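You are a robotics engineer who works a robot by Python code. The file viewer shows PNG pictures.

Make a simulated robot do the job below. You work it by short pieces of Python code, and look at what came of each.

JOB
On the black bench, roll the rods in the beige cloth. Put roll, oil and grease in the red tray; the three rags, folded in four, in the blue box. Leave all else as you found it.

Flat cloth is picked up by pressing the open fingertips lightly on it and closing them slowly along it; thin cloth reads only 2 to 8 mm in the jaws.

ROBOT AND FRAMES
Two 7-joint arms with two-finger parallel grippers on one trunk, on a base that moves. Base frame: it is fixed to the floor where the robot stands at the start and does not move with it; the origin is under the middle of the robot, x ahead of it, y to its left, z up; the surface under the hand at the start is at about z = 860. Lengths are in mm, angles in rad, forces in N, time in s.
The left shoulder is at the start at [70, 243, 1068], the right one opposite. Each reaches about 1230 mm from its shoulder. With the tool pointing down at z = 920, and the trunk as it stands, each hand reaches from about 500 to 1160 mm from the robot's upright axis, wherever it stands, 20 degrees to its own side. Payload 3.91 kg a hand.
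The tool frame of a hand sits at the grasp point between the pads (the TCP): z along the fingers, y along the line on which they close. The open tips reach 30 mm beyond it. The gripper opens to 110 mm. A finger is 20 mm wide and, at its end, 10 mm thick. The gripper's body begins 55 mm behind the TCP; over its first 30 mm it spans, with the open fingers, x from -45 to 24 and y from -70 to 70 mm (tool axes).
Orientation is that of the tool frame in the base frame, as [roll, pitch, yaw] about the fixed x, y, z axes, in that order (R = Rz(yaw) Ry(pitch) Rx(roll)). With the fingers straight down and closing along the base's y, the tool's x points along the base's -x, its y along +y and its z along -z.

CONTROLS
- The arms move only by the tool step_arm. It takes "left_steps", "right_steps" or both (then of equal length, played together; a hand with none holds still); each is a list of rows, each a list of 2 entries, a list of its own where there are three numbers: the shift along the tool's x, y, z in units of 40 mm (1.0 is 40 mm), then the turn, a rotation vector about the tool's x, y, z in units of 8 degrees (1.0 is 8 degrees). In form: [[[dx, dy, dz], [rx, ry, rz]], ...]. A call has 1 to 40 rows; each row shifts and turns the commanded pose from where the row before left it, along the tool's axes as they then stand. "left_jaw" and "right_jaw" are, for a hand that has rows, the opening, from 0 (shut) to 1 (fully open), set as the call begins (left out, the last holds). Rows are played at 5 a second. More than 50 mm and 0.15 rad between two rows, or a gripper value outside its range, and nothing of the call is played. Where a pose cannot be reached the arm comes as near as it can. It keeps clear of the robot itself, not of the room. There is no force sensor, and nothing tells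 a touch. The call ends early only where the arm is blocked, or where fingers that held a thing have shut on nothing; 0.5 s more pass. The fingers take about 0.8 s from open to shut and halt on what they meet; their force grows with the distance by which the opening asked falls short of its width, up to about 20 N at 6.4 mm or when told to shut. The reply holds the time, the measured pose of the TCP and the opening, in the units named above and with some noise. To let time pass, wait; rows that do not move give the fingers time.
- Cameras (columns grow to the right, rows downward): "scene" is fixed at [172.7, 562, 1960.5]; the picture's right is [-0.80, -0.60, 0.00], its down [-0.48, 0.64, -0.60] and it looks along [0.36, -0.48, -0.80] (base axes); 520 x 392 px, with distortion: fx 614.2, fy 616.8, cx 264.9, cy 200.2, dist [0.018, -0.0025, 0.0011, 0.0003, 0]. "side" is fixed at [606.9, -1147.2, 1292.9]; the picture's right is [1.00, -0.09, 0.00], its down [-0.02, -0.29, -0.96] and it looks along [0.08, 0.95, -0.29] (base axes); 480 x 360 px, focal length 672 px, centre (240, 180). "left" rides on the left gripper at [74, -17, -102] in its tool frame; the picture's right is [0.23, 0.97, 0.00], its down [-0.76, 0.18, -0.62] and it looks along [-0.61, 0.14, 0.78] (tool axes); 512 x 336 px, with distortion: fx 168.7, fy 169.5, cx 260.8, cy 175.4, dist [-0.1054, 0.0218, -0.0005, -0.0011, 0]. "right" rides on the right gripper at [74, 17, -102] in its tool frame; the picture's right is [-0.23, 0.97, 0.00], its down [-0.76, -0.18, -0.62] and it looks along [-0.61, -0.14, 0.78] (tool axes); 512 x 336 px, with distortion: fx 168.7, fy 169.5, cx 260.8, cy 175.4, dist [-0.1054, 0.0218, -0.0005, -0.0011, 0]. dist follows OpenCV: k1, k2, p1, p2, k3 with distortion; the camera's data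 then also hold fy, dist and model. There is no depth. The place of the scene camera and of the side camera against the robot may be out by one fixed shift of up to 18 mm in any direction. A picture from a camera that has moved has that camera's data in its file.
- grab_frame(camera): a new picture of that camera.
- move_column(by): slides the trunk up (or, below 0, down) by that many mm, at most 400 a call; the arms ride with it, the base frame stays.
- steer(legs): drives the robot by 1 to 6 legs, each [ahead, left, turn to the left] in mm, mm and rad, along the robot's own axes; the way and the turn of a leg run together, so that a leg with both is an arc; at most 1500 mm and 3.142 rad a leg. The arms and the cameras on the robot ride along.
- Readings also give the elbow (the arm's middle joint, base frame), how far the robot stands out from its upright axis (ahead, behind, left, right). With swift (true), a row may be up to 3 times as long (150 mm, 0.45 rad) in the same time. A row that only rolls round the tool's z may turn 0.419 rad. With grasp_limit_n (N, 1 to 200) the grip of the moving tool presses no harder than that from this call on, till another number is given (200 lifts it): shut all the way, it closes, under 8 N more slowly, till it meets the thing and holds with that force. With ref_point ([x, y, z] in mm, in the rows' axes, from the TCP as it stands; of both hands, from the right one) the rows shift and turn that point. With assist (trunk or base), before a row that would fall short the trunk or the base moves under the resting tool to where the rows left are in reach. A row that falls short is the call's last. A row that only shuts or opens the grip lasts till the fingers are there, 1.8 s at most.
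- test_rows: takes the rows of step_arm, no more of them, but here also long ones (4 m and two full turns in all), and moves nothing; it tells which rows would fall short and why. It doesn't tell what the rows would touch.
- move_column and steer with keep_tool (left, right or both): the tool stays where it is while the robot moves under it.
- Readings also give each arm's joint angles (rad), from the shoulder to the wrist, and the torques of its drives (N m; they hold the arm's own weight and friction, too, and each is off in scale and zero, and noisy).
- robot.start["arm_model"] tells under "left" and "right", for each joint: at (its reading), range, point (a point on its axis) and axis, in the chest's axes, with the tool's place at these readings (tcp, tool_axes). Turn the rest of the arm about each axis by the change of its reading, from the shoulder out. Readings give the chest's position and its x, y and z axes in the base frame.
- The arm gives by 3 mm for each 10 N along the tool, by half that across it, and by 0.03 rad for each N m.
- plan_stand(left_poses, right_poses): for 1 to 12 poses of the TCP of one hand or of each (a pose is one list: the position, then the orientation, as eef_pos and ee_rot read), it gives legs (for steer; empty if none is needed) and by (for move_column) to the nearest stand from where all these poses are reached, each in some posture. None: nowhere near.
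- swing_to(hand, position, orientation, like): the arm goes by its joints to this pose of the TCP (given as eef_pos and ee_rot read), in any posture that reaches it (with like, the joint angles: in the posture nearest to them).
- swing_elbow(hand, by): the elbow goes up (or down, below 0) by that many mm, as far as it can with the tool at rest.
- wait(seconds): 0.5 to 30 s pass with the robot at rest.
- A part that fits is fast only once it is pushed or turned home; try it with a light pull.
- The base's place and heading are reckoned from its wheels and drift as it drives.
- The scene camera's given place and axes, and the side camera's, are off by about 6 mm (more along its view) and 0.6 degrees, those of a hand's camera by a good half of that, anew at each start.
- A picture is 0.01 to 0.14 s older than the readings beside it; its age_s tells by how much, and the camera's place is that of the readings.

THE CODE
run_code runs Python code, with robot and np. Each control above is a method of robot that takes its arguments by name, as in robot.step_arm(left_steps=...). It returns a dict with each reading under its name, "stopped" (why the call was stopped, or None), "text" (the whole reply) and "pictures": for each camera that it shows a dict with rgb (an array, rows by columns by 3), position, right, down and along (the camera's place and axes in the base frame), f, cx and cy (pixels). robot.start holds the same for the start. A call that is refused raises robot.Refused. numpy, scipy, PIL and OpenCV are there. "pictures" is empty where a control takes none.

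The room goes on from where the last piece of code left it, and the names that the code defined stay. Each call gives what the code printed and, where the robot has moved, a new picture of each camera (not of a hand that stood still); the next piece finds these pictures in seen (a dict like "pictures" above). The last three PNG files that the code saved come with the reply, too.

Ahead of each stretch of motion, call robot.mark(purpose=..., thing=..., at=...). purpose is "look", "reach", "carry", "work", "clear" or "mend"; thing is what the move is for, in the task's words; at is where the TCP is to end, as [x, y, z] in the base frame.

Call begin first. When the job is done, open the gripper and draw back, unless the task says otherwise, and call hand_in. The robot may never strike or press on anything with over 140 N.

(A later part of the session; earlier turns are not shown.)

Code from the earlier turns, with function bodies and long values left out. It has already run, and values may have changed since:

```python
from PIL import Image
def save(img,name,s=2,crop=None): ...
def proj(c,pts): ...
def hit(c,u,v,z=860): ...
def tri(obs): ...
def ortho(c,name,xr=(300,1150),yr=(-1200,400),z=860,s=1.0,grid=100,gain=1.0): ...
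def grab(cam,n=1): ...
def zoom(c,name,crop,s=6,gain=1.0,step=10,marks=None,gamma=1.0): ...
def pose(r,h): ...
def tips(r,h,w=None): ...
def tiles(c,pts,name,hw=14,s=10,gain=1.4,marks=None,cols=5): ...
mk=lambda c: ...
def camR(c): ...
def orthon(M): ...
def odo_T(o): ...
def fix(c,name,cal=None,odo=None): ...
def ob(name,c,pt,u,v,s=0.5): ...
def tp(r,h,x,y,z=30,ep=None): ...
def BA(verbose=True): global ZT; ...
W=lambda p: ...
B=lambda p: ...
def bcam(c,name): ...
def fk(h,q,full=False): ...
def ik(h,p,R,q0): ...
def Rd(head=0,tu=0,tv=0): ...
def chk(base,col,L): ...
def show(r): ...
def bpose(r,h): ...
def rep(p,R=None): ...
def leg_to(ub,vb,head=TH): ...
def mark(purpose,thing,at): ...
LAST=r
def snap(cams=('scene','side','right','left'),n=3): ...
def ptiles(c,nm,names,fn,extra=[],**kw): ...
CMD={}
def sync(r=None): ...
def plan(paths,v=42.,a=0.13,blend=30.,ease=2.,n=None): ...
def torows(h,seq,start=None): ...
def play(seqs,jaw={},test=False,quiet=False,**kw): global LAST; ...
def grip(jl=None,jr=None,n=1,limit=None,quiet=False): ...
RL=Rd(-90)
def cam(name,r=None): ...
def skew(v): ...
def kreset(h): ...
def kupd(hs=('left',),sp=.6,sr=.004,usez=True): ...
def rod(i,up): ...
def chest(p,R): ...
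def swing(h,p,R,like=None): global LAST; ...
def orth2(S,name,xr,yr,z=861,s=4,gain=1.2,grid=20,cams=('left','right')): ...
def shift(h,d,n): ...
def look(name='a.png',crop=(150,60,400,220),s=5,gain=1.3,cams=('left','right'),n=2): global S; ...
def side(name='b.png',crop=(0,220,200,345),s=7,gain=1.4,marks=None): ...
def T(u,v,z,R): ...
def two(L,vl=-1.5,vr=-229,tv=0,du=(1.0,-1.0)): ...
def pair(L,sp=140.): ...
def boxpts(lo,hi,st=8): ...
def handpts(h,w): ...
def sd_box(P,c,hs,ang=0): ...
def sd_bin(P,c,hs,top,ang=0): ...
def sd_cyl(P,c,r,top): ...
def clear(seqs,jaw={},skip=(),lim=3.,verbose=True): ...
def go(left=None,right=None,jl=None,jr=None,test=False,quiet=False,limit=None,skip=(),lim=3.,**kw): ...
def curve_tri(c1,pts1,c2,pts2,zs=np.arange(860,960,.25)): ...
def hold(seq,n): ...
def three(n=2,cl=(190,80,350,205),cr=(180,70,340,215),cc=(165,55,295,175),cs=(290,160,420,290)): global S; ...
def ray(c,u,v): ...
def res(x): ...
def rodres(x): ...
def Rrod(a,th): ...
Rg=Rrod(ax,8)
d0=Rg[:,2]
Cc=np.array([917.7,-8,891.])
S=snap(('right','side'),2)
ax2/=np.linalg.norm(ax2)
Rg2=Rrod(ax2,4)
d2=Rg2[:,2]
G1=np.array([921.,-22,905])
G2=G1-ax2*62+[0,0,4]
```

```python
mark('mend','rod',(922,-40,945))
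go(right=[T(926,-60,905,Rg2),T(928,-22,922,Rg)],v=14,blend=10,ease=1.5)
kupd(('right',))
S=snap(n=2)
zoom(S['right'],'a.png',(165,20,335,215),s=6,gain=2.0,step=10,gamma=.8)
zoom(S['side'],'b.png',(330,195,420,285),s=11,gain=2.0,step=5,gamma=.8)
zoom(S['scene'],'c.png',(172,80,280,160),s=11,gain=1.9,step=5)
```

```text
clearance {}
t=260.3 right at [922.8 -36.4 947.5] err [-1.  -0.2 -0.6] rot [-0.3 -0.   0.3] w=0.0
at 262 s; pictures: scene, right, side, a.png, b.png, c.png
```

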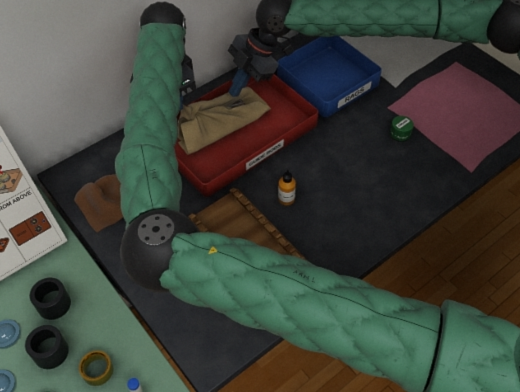

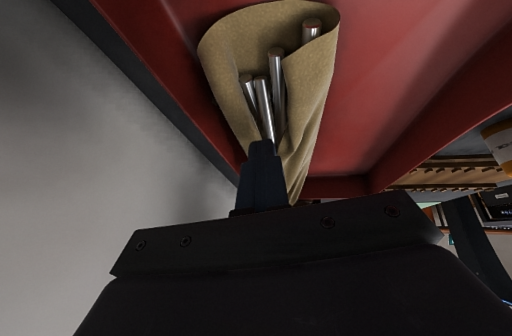

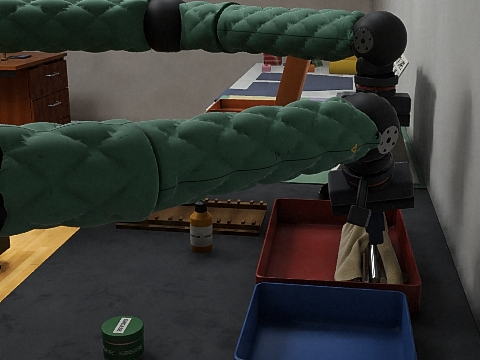

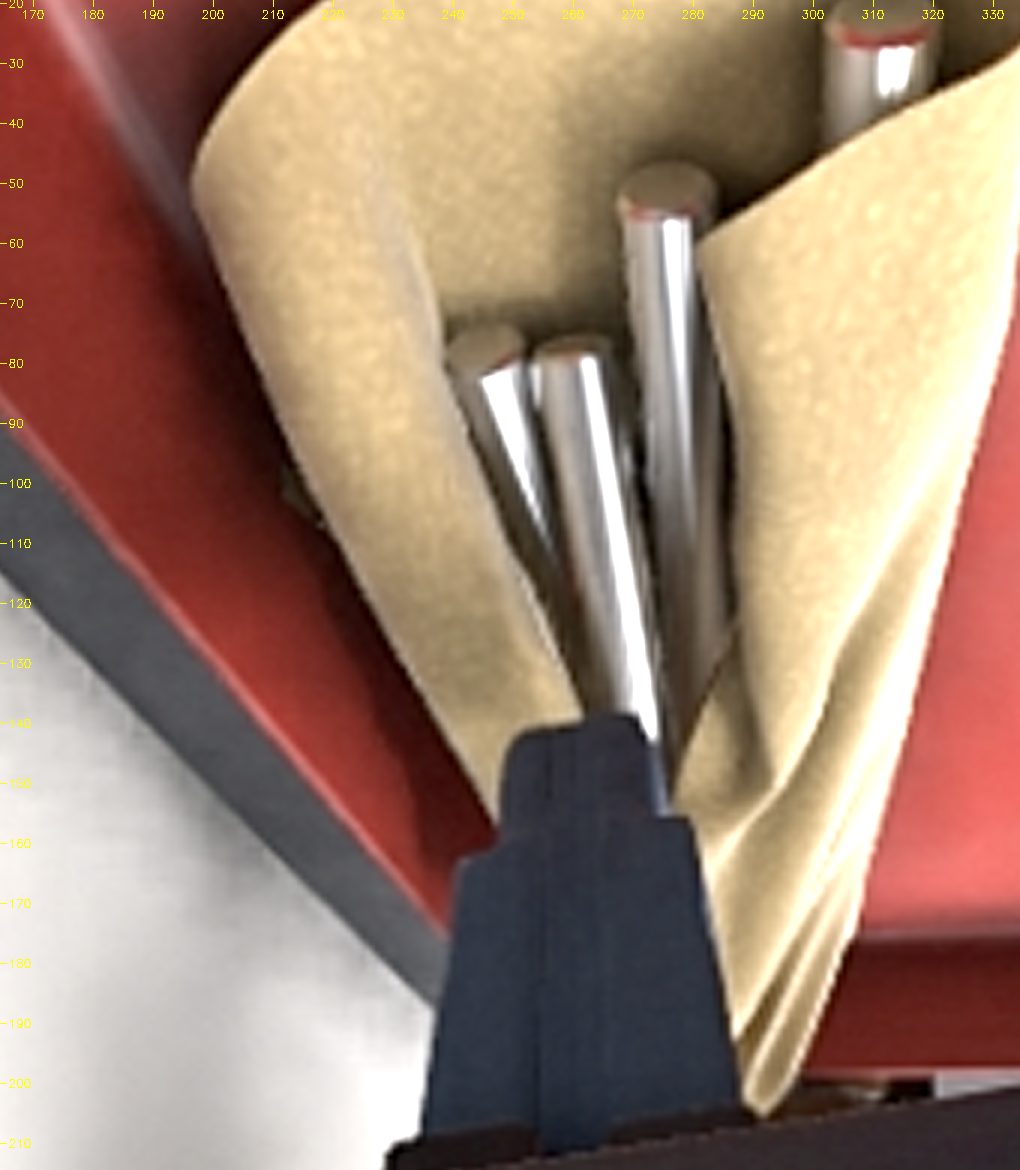

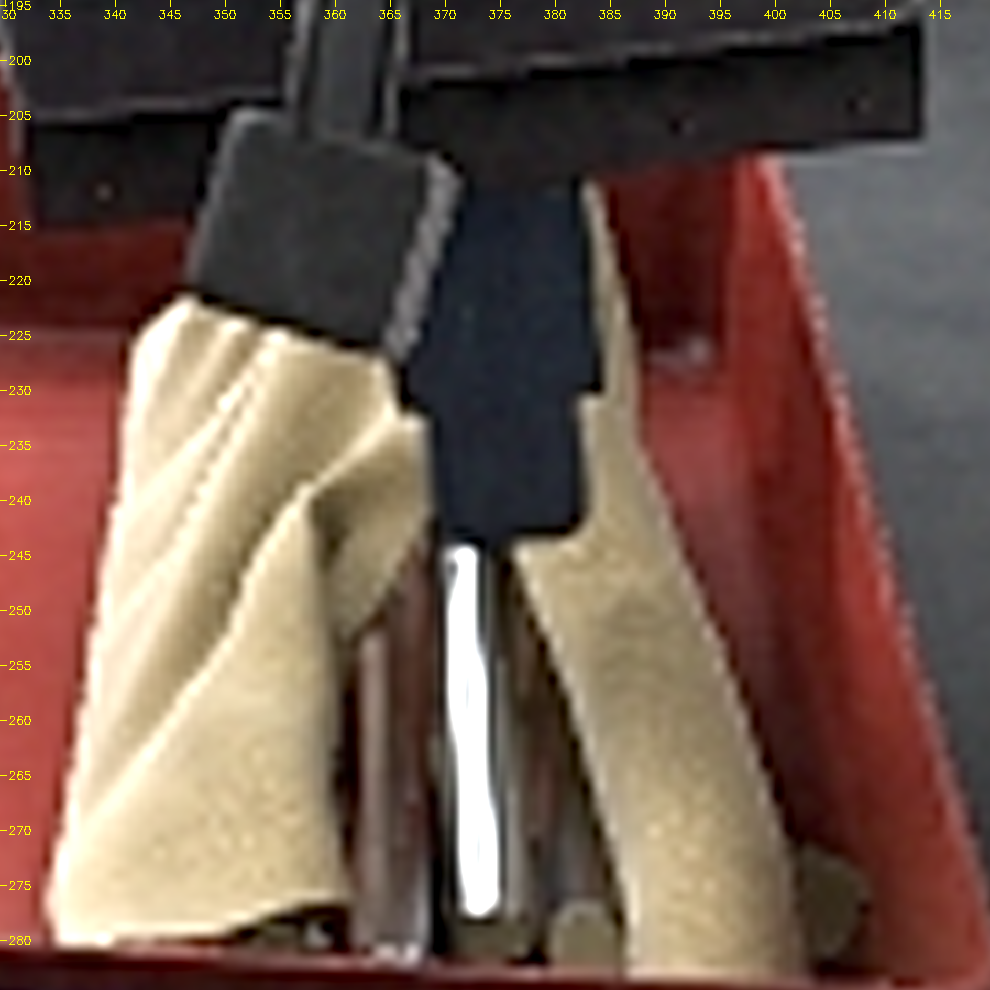

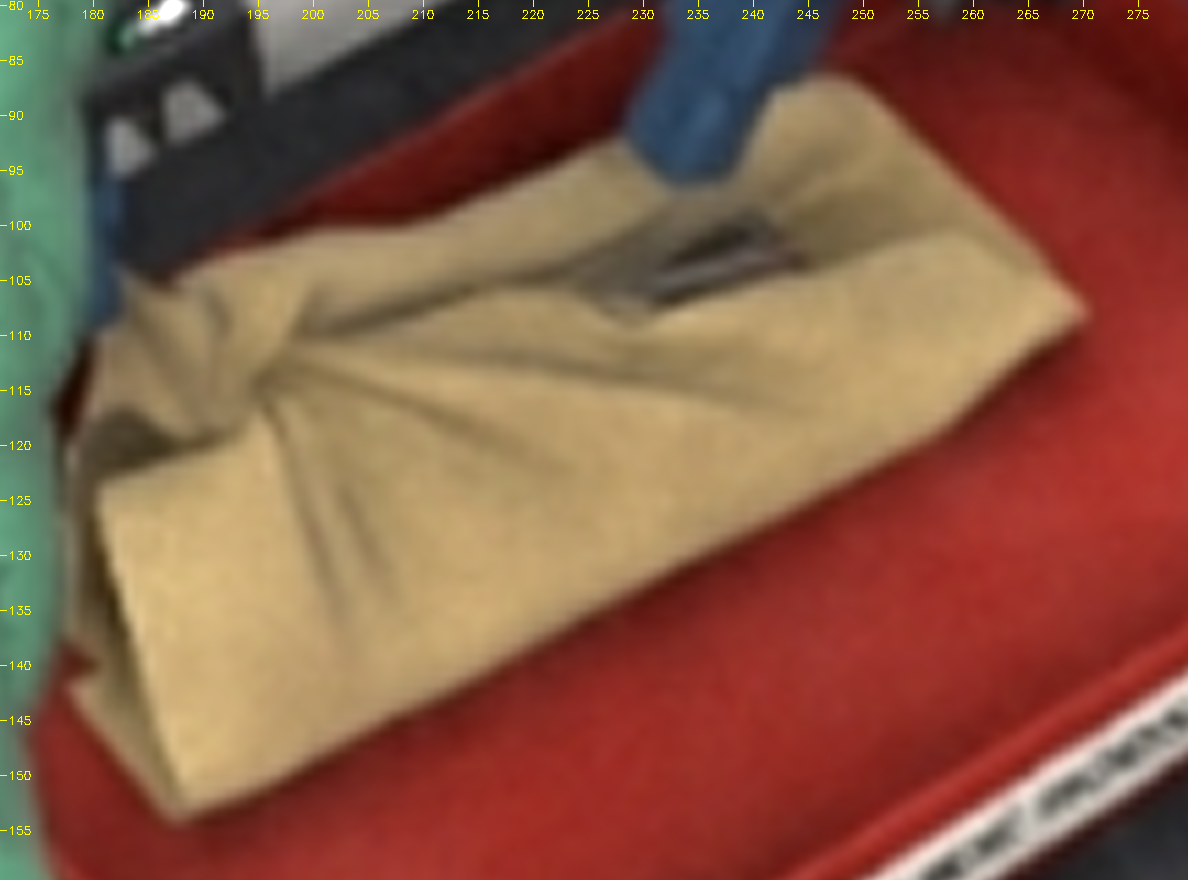

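```python
cr=bcam(S['right'],'right');cc=bcam(S['scene'],'scene');cs=bcam(S['side'],'side');cl=bcam(S['left'],'left')
E,_e=tri([(cr,259.5,78),(cs,373.7,280)]);print('end',E,_e)
for px in [(262,95),(266,118),(270,140)]:print(px,[hit(cr,*px,z).round(1).tolist() for z in(875,885,895,905)])
print('front end',tri([(cr,245.5,78),(cs,383,280)]))
print('others',[hit(cr,*p,871.5).round(1).tolist() for p in [(275.5,51),(311,23)]])
for z in(925,930,935,940,945):
    H=hit(cc,196,112.5,z);print(z,H,np.linalg.norm(H-E).round(1))
print('B fold');curve_tri(cr,[(238,75),(244,95),(251,113),(260,135)],cs,[(387,282),(384,268),(381,257),(376.5,244)])
print('A hem');curve_tri(cr,[(286,125),(281,138),(277,150)],cs,[(361.5,253),(365,248),(369,241)])
print('A edge');curve_tri(cr,[(281,60),(285,80),(287,100),(288,125)],cs,[(361.5,277),(360.5,262),(359,250),(357.5,240)])
zoom(S['left'],'a.png',(215,85,300,200),s=10,gain=1.8,step=10)
```

```text
end [926.5 -51.6 868.2] [1.5456555921574249, 1.5456555921573576]
(262, 95) [[927.8, -39.0, 875.0], [925.7, -47.8, 885.0], [923.6, -56.6, 895.0], [921.5, -65.4, 905.0]]
(266, 118) [[929.0, -8.7, 875.0], [926.8, -20.0, 885.0], [924.6, -31.3, 895.0], [922.4, -42.6, 905.0]]
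(270, 140) [[930.3, 32.0, 875.0], [928.0, 17.3, 885.0], [925.7, 2.7, 895.0], [923.4, -12.0, 905.0]]
front end (array([938.6, -54.9, 870.5]), [0.5777149700618267, 0.5777149700619064])
others [[911.8, -74.0, 871.5], [887.9, -88.7, 871.5]]
925 [926.   83.3 925. ] 146.4
930 [921.7  85.7 930. ] 150.7
935 [917.5  88.2 935. ] 155.2
940 [913.2  90.6 940. ] 159.9
945 [908.9  93.1 945. ] 164.7
B fold
(238, 75) [940.8 -66.2 881.8] 0.06
(244, 95) [936.6 -59.3 896. ] 0.03
(251, 113) [934.1 -45.8 901.5] 0.04
(260, 135) [926.9 -40.  919. ] 0.01
A hem
(286, 125) [907.4 -28.6 902. ] 0.03
(281, 138) [912.7 -15.7 906. ] 0.06
(277, 150) [918.2   3.5 907. ] 0.57
A edge
(281, 60) [908.  -72.9 881.2] 1.14
(285, 80) [906.4 -54.6 878.8] 0.05
(287, 100) [905.9 -36.2 881. ] 0.04
(288, 125) [907.2  22.9 860.8] 0.04
at 262 s; pictures: a.png
```

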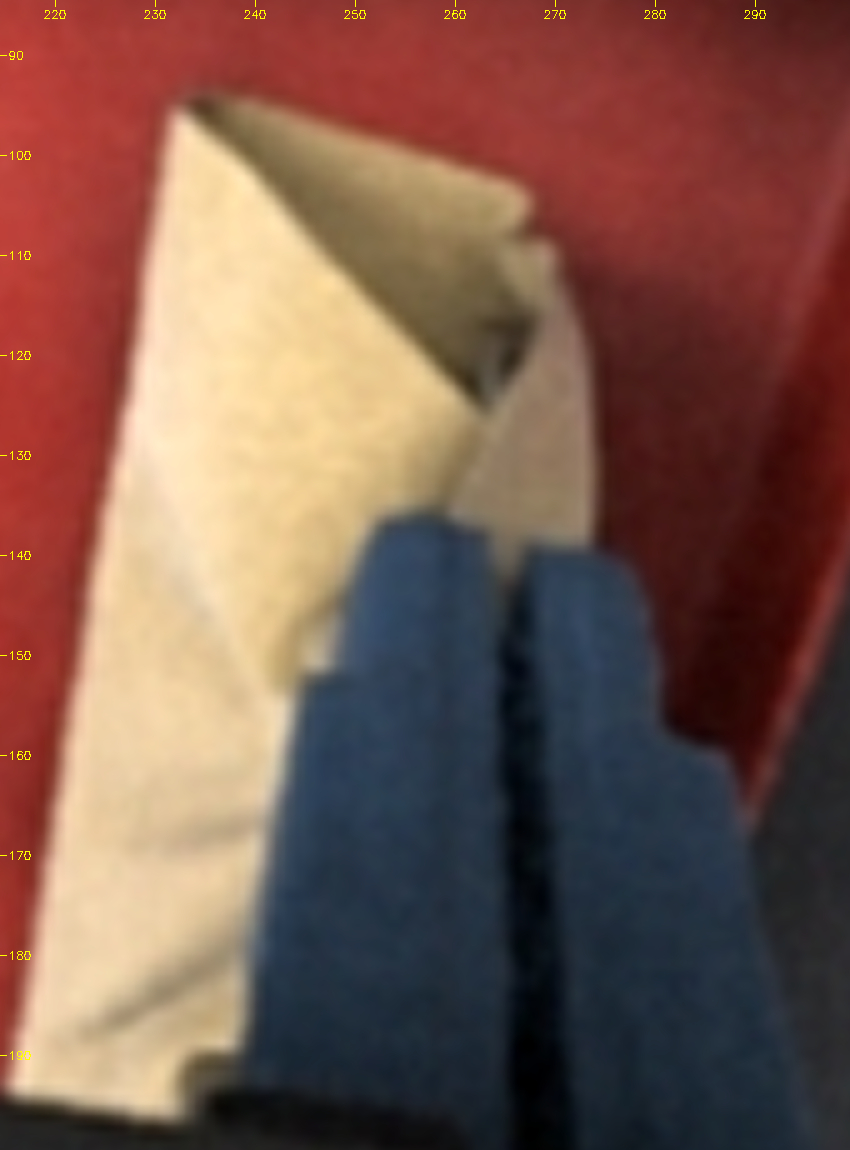

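```python
ax=np.array([-.068,1,.465]);ax/=np.linalg.norm(ax)
Rg=Rrod(ax,2);d0=Rg[:,2];E0=np.array([926.5,-52,870.]);Cc=E0+ax*56
sk=Cc-8.5*d0
mark('mend','rod',Cc)
go(right=[T(*(sk-ax*26+[-1.5,0,0]),Rg),T(*sk,Rg)],v=[9,7],blend=5,ease=1)
grip(jr=22,n=1,quiet=True)
go(right=[T(*(Cc+9*d0),Rg)],v=7,ease=1)
S=snap(('right',),1)
zoom(S['right'],'a.png',(185,55,335,205),s=7,gain=2.0,step=10,gamma=.8)
```

```text
clearance {}
t=264.1 right at [921.9 -17.6 929.6] err [ 0.2 -0.   1.2] rot [ 0.2 -0.  -0.2] w=0.0
clearance {}
t=265.9 right at [922.6 -10.8 913.1] err [ 0.3 -0.6  0.5] rot [ 0.2 -0.  -0.2] w=22.0
at 266 s; pictures: scene, right, side, a.png
```

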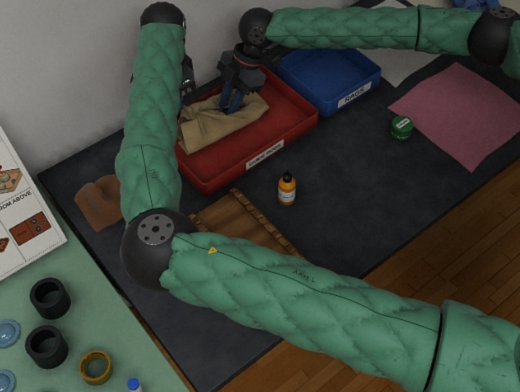

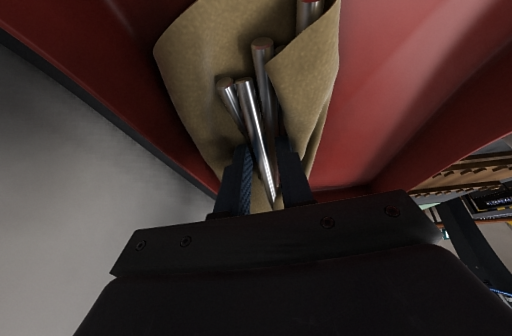

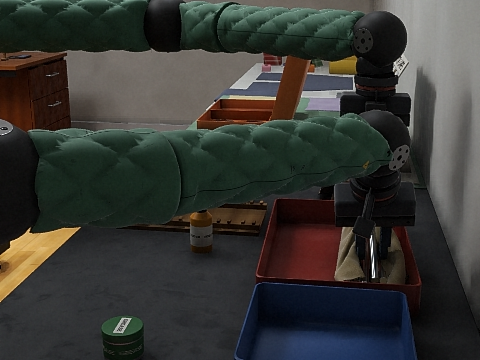

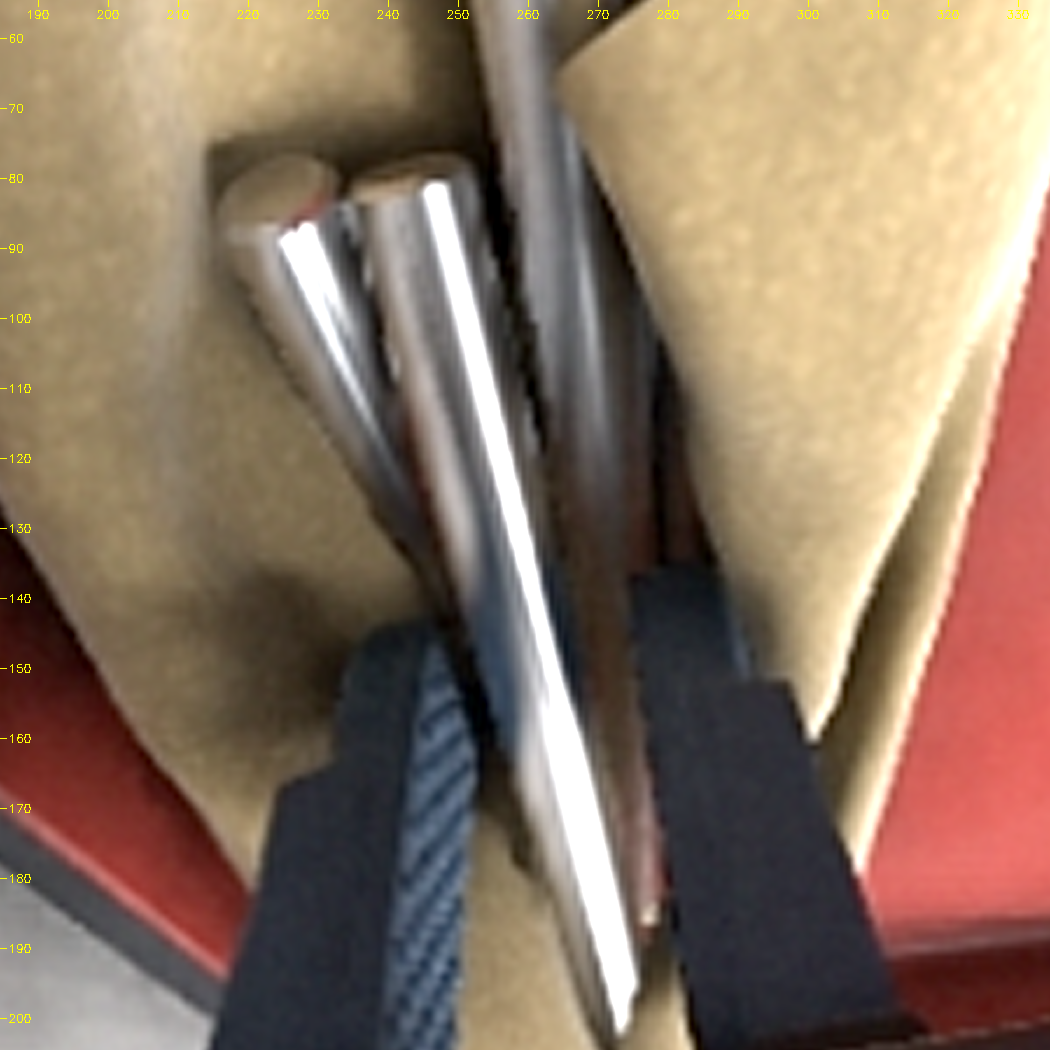

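```python
r=grip(jr=0,limit=200)
def strain(tag):
    global S
    S=snap(('right','scene'),1)
    for h in('left','right'):print(tag,h,(bpose(LAST,h)[0]-CMD[h][0]).round(1),LAST[h+'_joint torques'],LAST[h+'_gripper_width'])
    return np.hstack([np.array(zoom(S['right'],None,(205,55,295,135),s=5,gain=2.0,step=10,gamma=.8))[:400,:450],np.array(zoom(S['scene'],None,(165,90,225,140),s=8,gain=1.9,step=10))[:400]])
ims=[strain('0')]
mark('mend','beige cloth',(912,158,1000))
P0=np.array([914,146,964.])
go(left=[T(*P0,RL),T(*(P0+ax*9),RL)],v=[7,2],blend=3,ease=1,quiet=True);ims.append(strain('9'))
Image.fromarray(np.vstack(ims)).save('a.png')
```

```text
t=270.3 right at [922.8 -10.2 913.3] err [ 0.5 -0.   0.7] rot [ 0.2  0.1 -0.3] w=11.5
0 left [-0.3  0.4 -1.2] [54.94, 3.17, 18.06, -1.25, -0.21, 0.27, -0.04] 1.8
0 right [ 0.5 -0.   0.7] [61.9, -2.84, 19.61, 1.96, 0.17, 0.4, 0.11] 11.5
clearance {}
9 left [ 0.1  0.1 -0.5] [51.5, 2.79, 18.74, -3.26, -0.01, -0.29, 0.16] 1.8
9 right [-0.1 -0.2  0.2] [63.8, -3.52, 20.76, 1.32, 0.14, 0.66, 0.06] 11.5
at 273 s; pictures: scene, right, left, side, a.png
```

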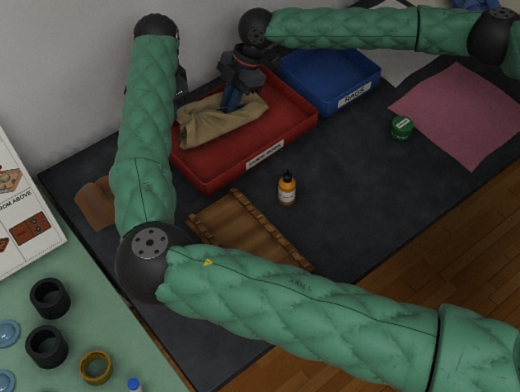

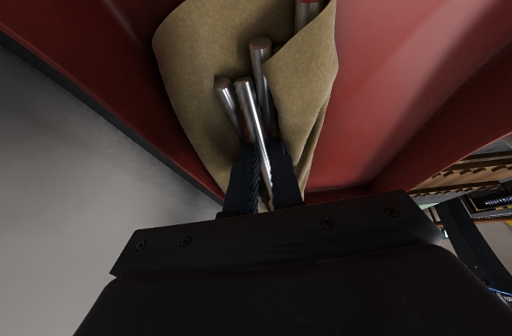

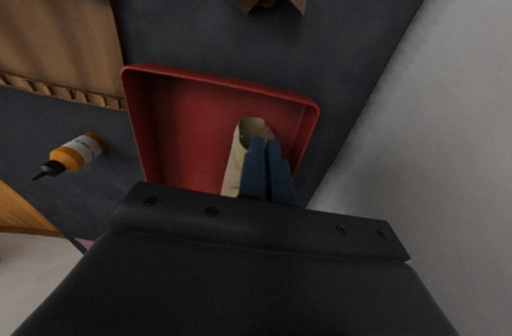

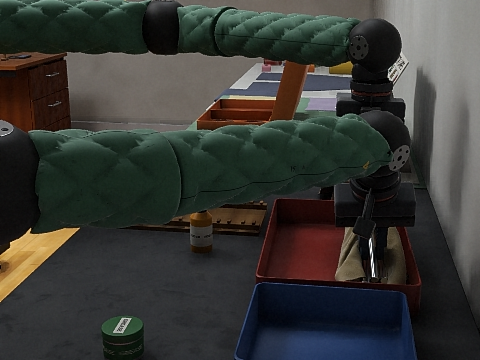

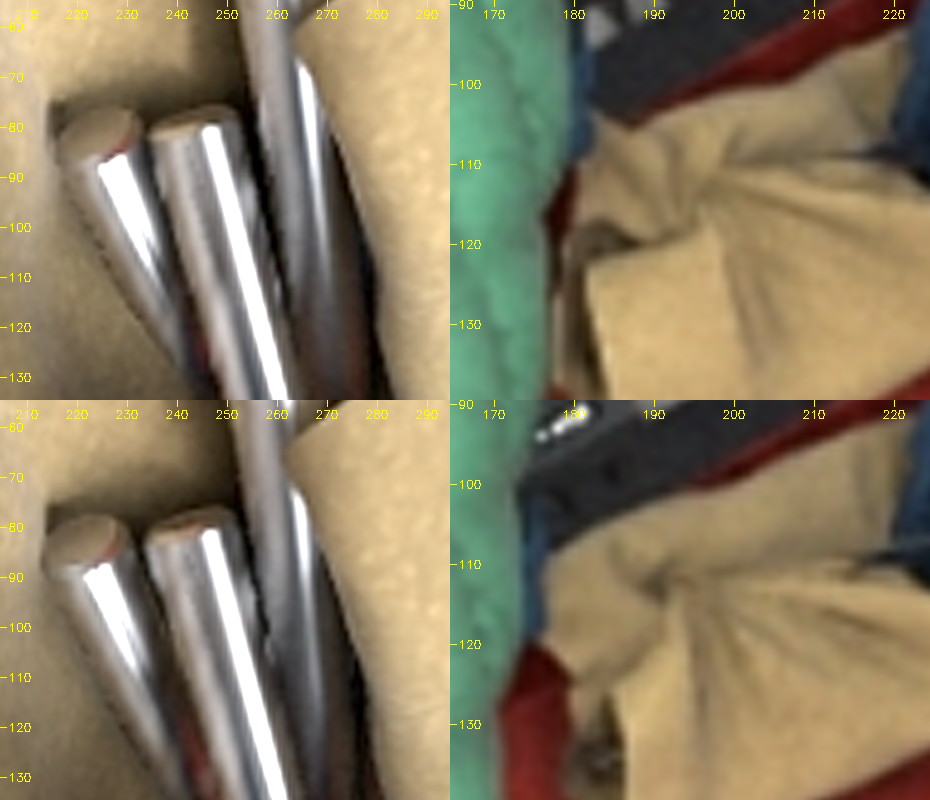

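```python
ims=[]
go(left=[T(*(P0+ax*19),RL)],v=2,ease=1,quiet=True);ims.append(strain('19'))
zoom(S['scene'],'c.png',(150,80,260,165),s=9,gain=1.9,step=10)
Image.fromarray(np.vstack(ims)).save('a.png')
```

```text
clearance {}
19 left [-0.3 -0.7 -1.5] [53.44, 7.62, 16.78, -1.35, -0.95, -0.85, 0.09] 1.8
19 right [-0.2  1.   1. ] [60.75, 1.64, 19.76, 0.17, -0.42, -0.06, 0.04] 11.2
at 276 s; pictures: scene, left, side, c.png, a.png
```

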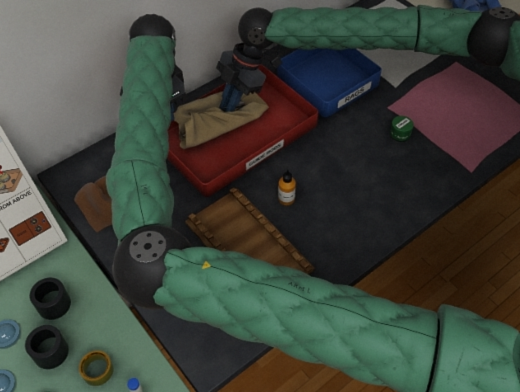

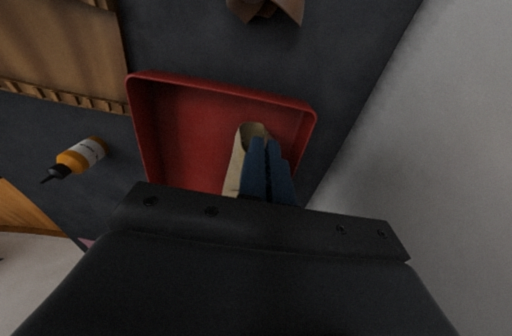

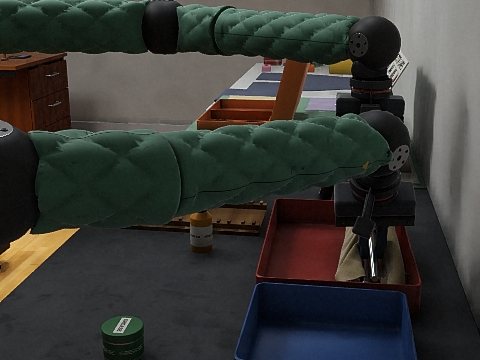

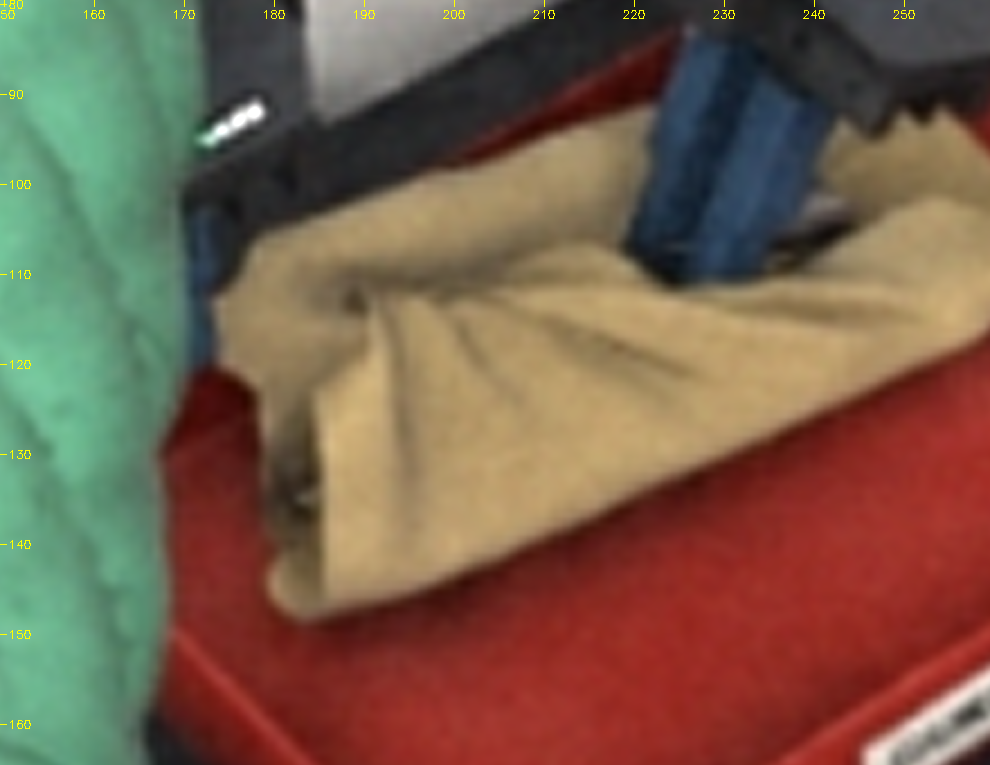

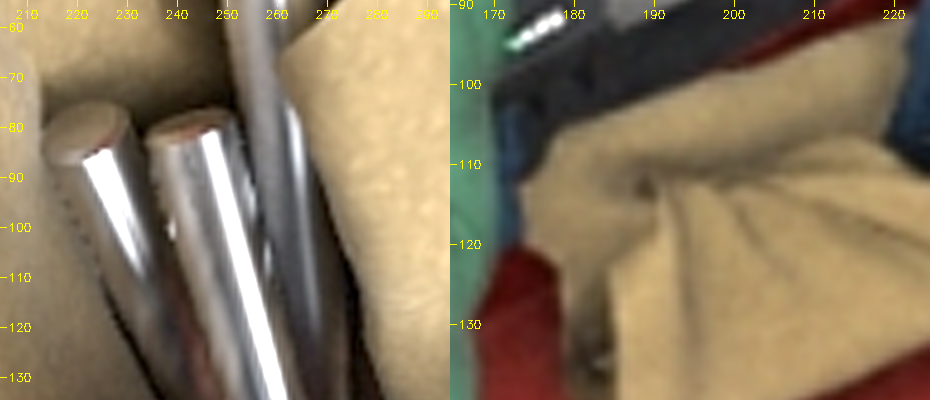

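```python
ims=[]
go(left=[T(*(P0+ax*26),RL)],v=1.2,ease=1,quiet=True);ims.append(strain('26'))
zoom(S['scene'],'c.png',(150,80,260,165),s=9,gain=1.9,step=10)
Image.fromarray(np.vstack(ims)).save('a.png')
```

```text
clearance {}
26 left [-0.7 -2.  -2.6] [55.4, 10.46, 18.6, -5.58, -1.56, -1.06, 0.08] 1.8
26 right [-0.3  2.3  2.4] [57.48, 4.48, 16.97, -1.37, -0.94, -0.96, -0.06] 11.5
at 278 s; pictures: scene, left, side, c.png, a.png
```

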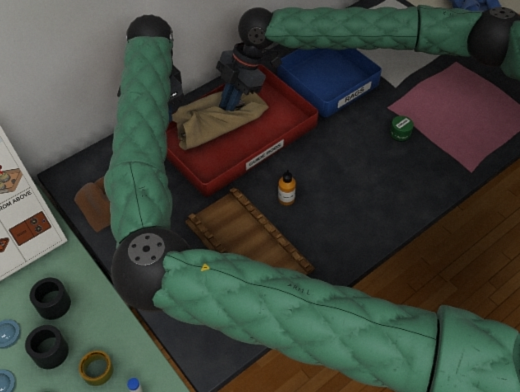

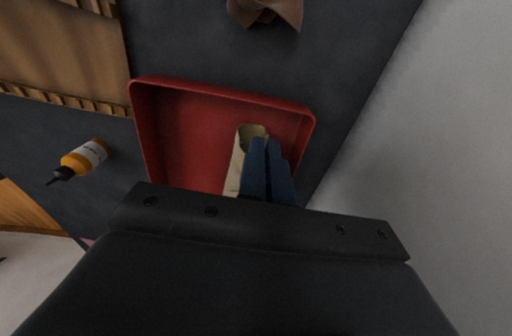

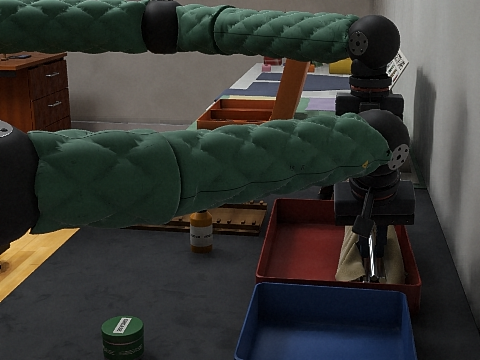

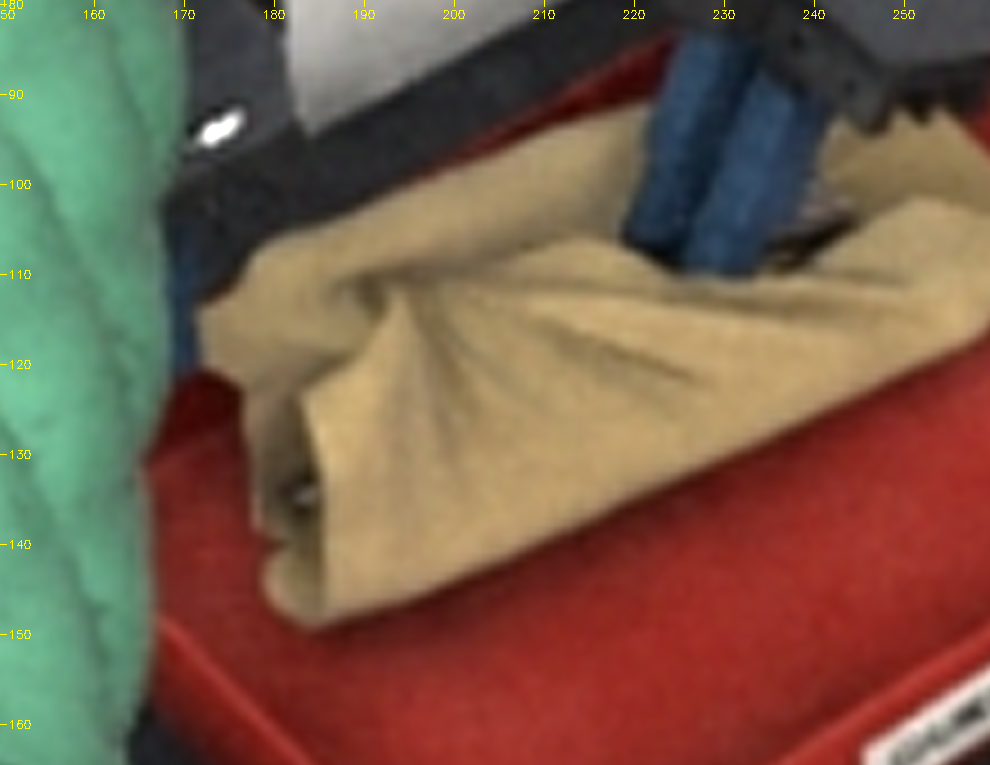

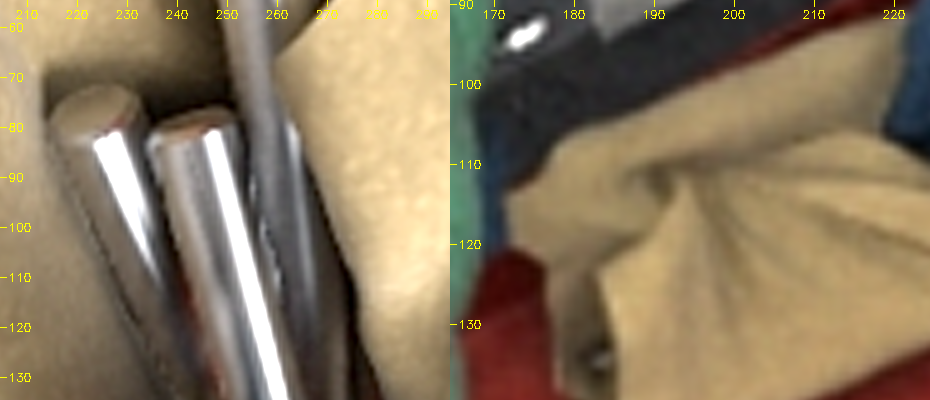

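```python
ims=[]
LAST=robot.wait(seconds=3);ims.append(strain('wait'))
go(left=[T(*(P0+ax*31),RL)],v=1.0,ease=1,quiet=True);ims.append(strain('31'))
Image.fromarray(np.vstack(ims)).save('a.png')
```

```text
wait left [-0.8 -2.  -2.8] [56.44, 9.68, 18.97, -4.38, -1.54, -1.02, 0.26] 1.8
wait right [-0.4  2.5  2.6] [58.2, 5.61, 17.27, -0.58, -1.19, -0.97, -0.04] 11.5
clearance {}
31 left [-1.1 -2.7 -3.9] [56.87, 12.86, 19.22, -6.73, -2.06, -1.27, 0.18] 1.8
31 right [-0.6  3.3  3.2] [56.37, 8.18, 15.6, -1.67, -1.31, -1.51, 0.02] 11.5
at 286 s; pictures: scene, left, side, a.png
```

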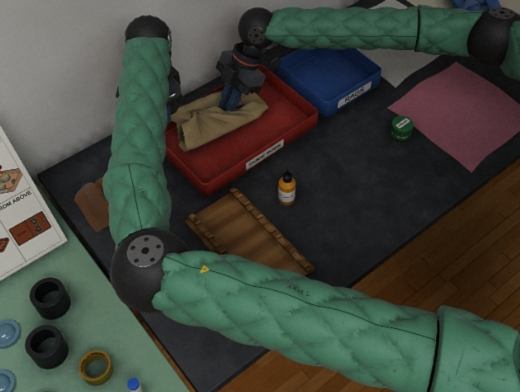

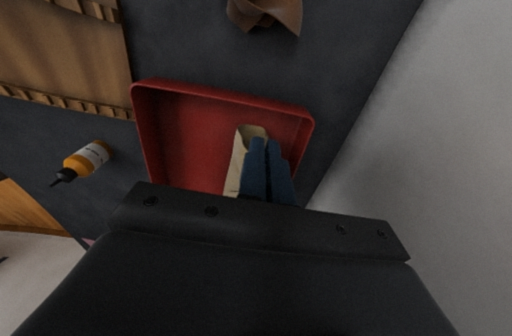

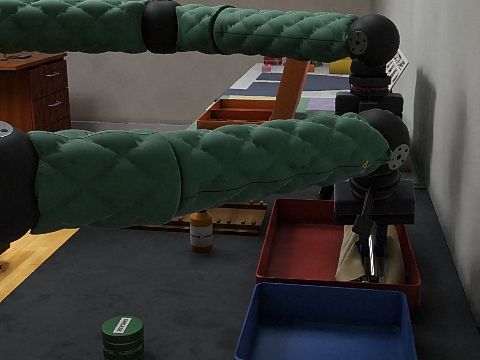

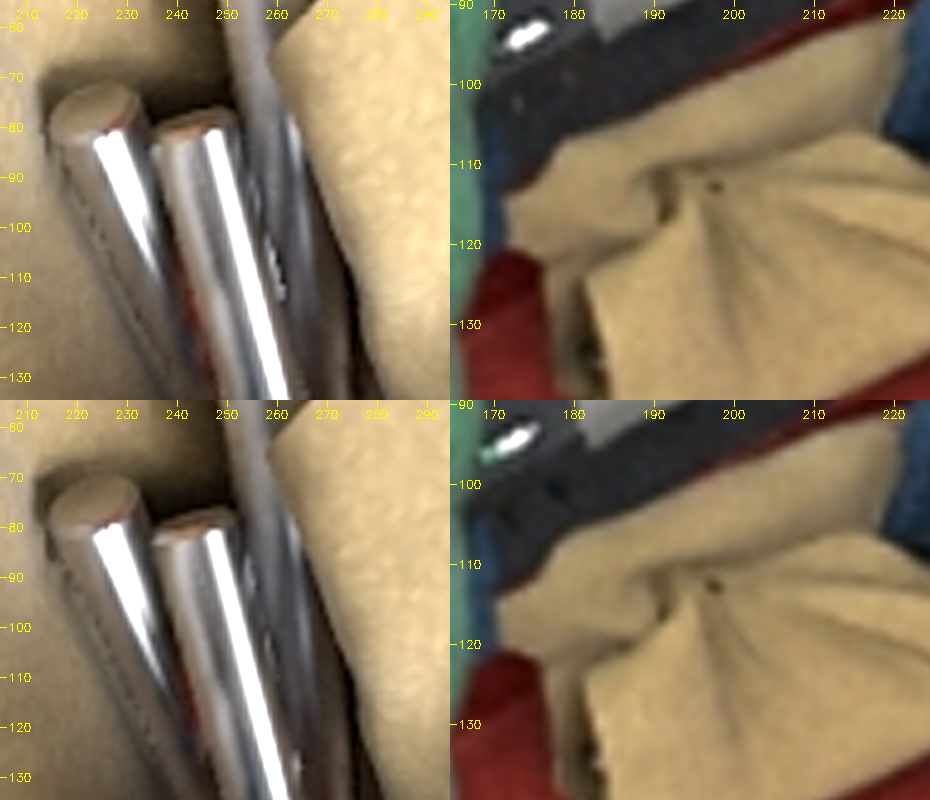

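```python
ims=[]
go(left=[T(*(P0+ax*39),RL)],v=1.5,ease=1,quiet=True);ims.append(strain('39'))
Image.fromarray(np.vstack(ims)).save('a.png')
```

```text
clearance {}
39 left [-1.4 -2.3 -2.6] [58.18, 10.15, 17.24, -5.73, -1.92, -1.48, 0.12] 1.2
39 right [-0.7  2.8  2.6] [58.71, 6.2, 16.35, -1.52, -1.18, -1.07, -0.02] 11.5
at 291 s; pictures: scene, left, side, a.png
```

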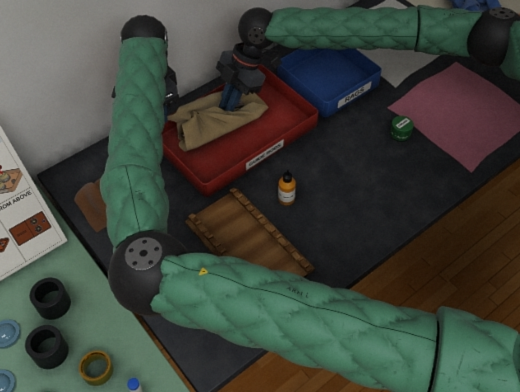

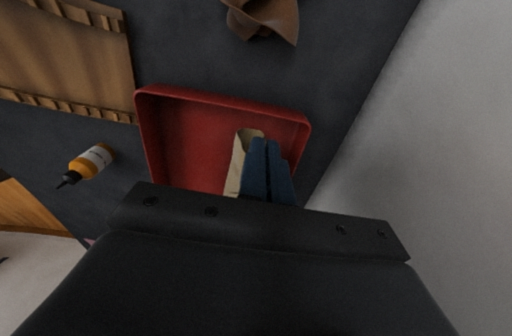

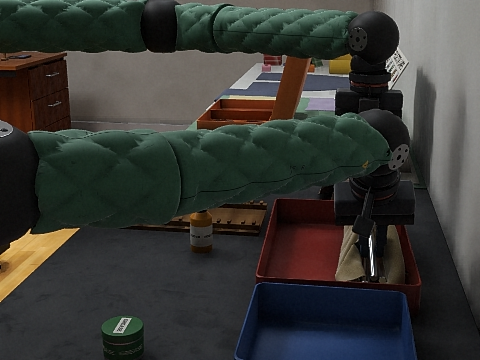

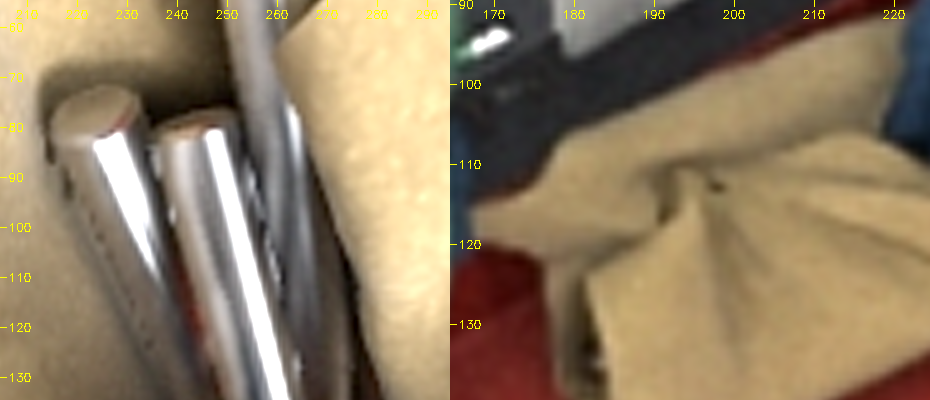

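```python
K=E0+ax*171;print(K)
def rodpose(end,dz=0):
    a=K-np.array(end,float);a/=np.linalg.norm(a);R=Rrod(a,2);C=K-a*115;return T(*(C+9*R[:,2]),R)
mark('mend','rod',(940,0,895))
Lp=T(917,146,992,RL)
go(left=[T(*(P0+ax*12+[2,0,6]),RL)],v=8,ease=1,quiet=True)
go(left=[Lp,Lp,Lp,Lp],right=[rodpose((927,-58,887)),rodpose((953,-56,887)),rodpose((953,-50,871.5)),rodpose((947,-51,871))],v=[6,7,5,4],blend=4,ease=1)
three(cr=(165,20,335,200))
```

```text
[916.  102.8 942. ]
clearance {}
clearance {('right', 'tray'): (14.5, 7)}
t=295.6 left at [ 916.6  146.5 1020.7] err [-0.4  0.5 -1.3] rot [-0.   0.1  0. ] w=1.2
t=295.6 right at [935.9  -8.9 914.9] err [-0.1 -0.1  1.3] rot [ 0.5 -0.  -0.3] w=11.5
at 297 s; pictures: scene, right, left, side, a.png, c.png, b.png
```

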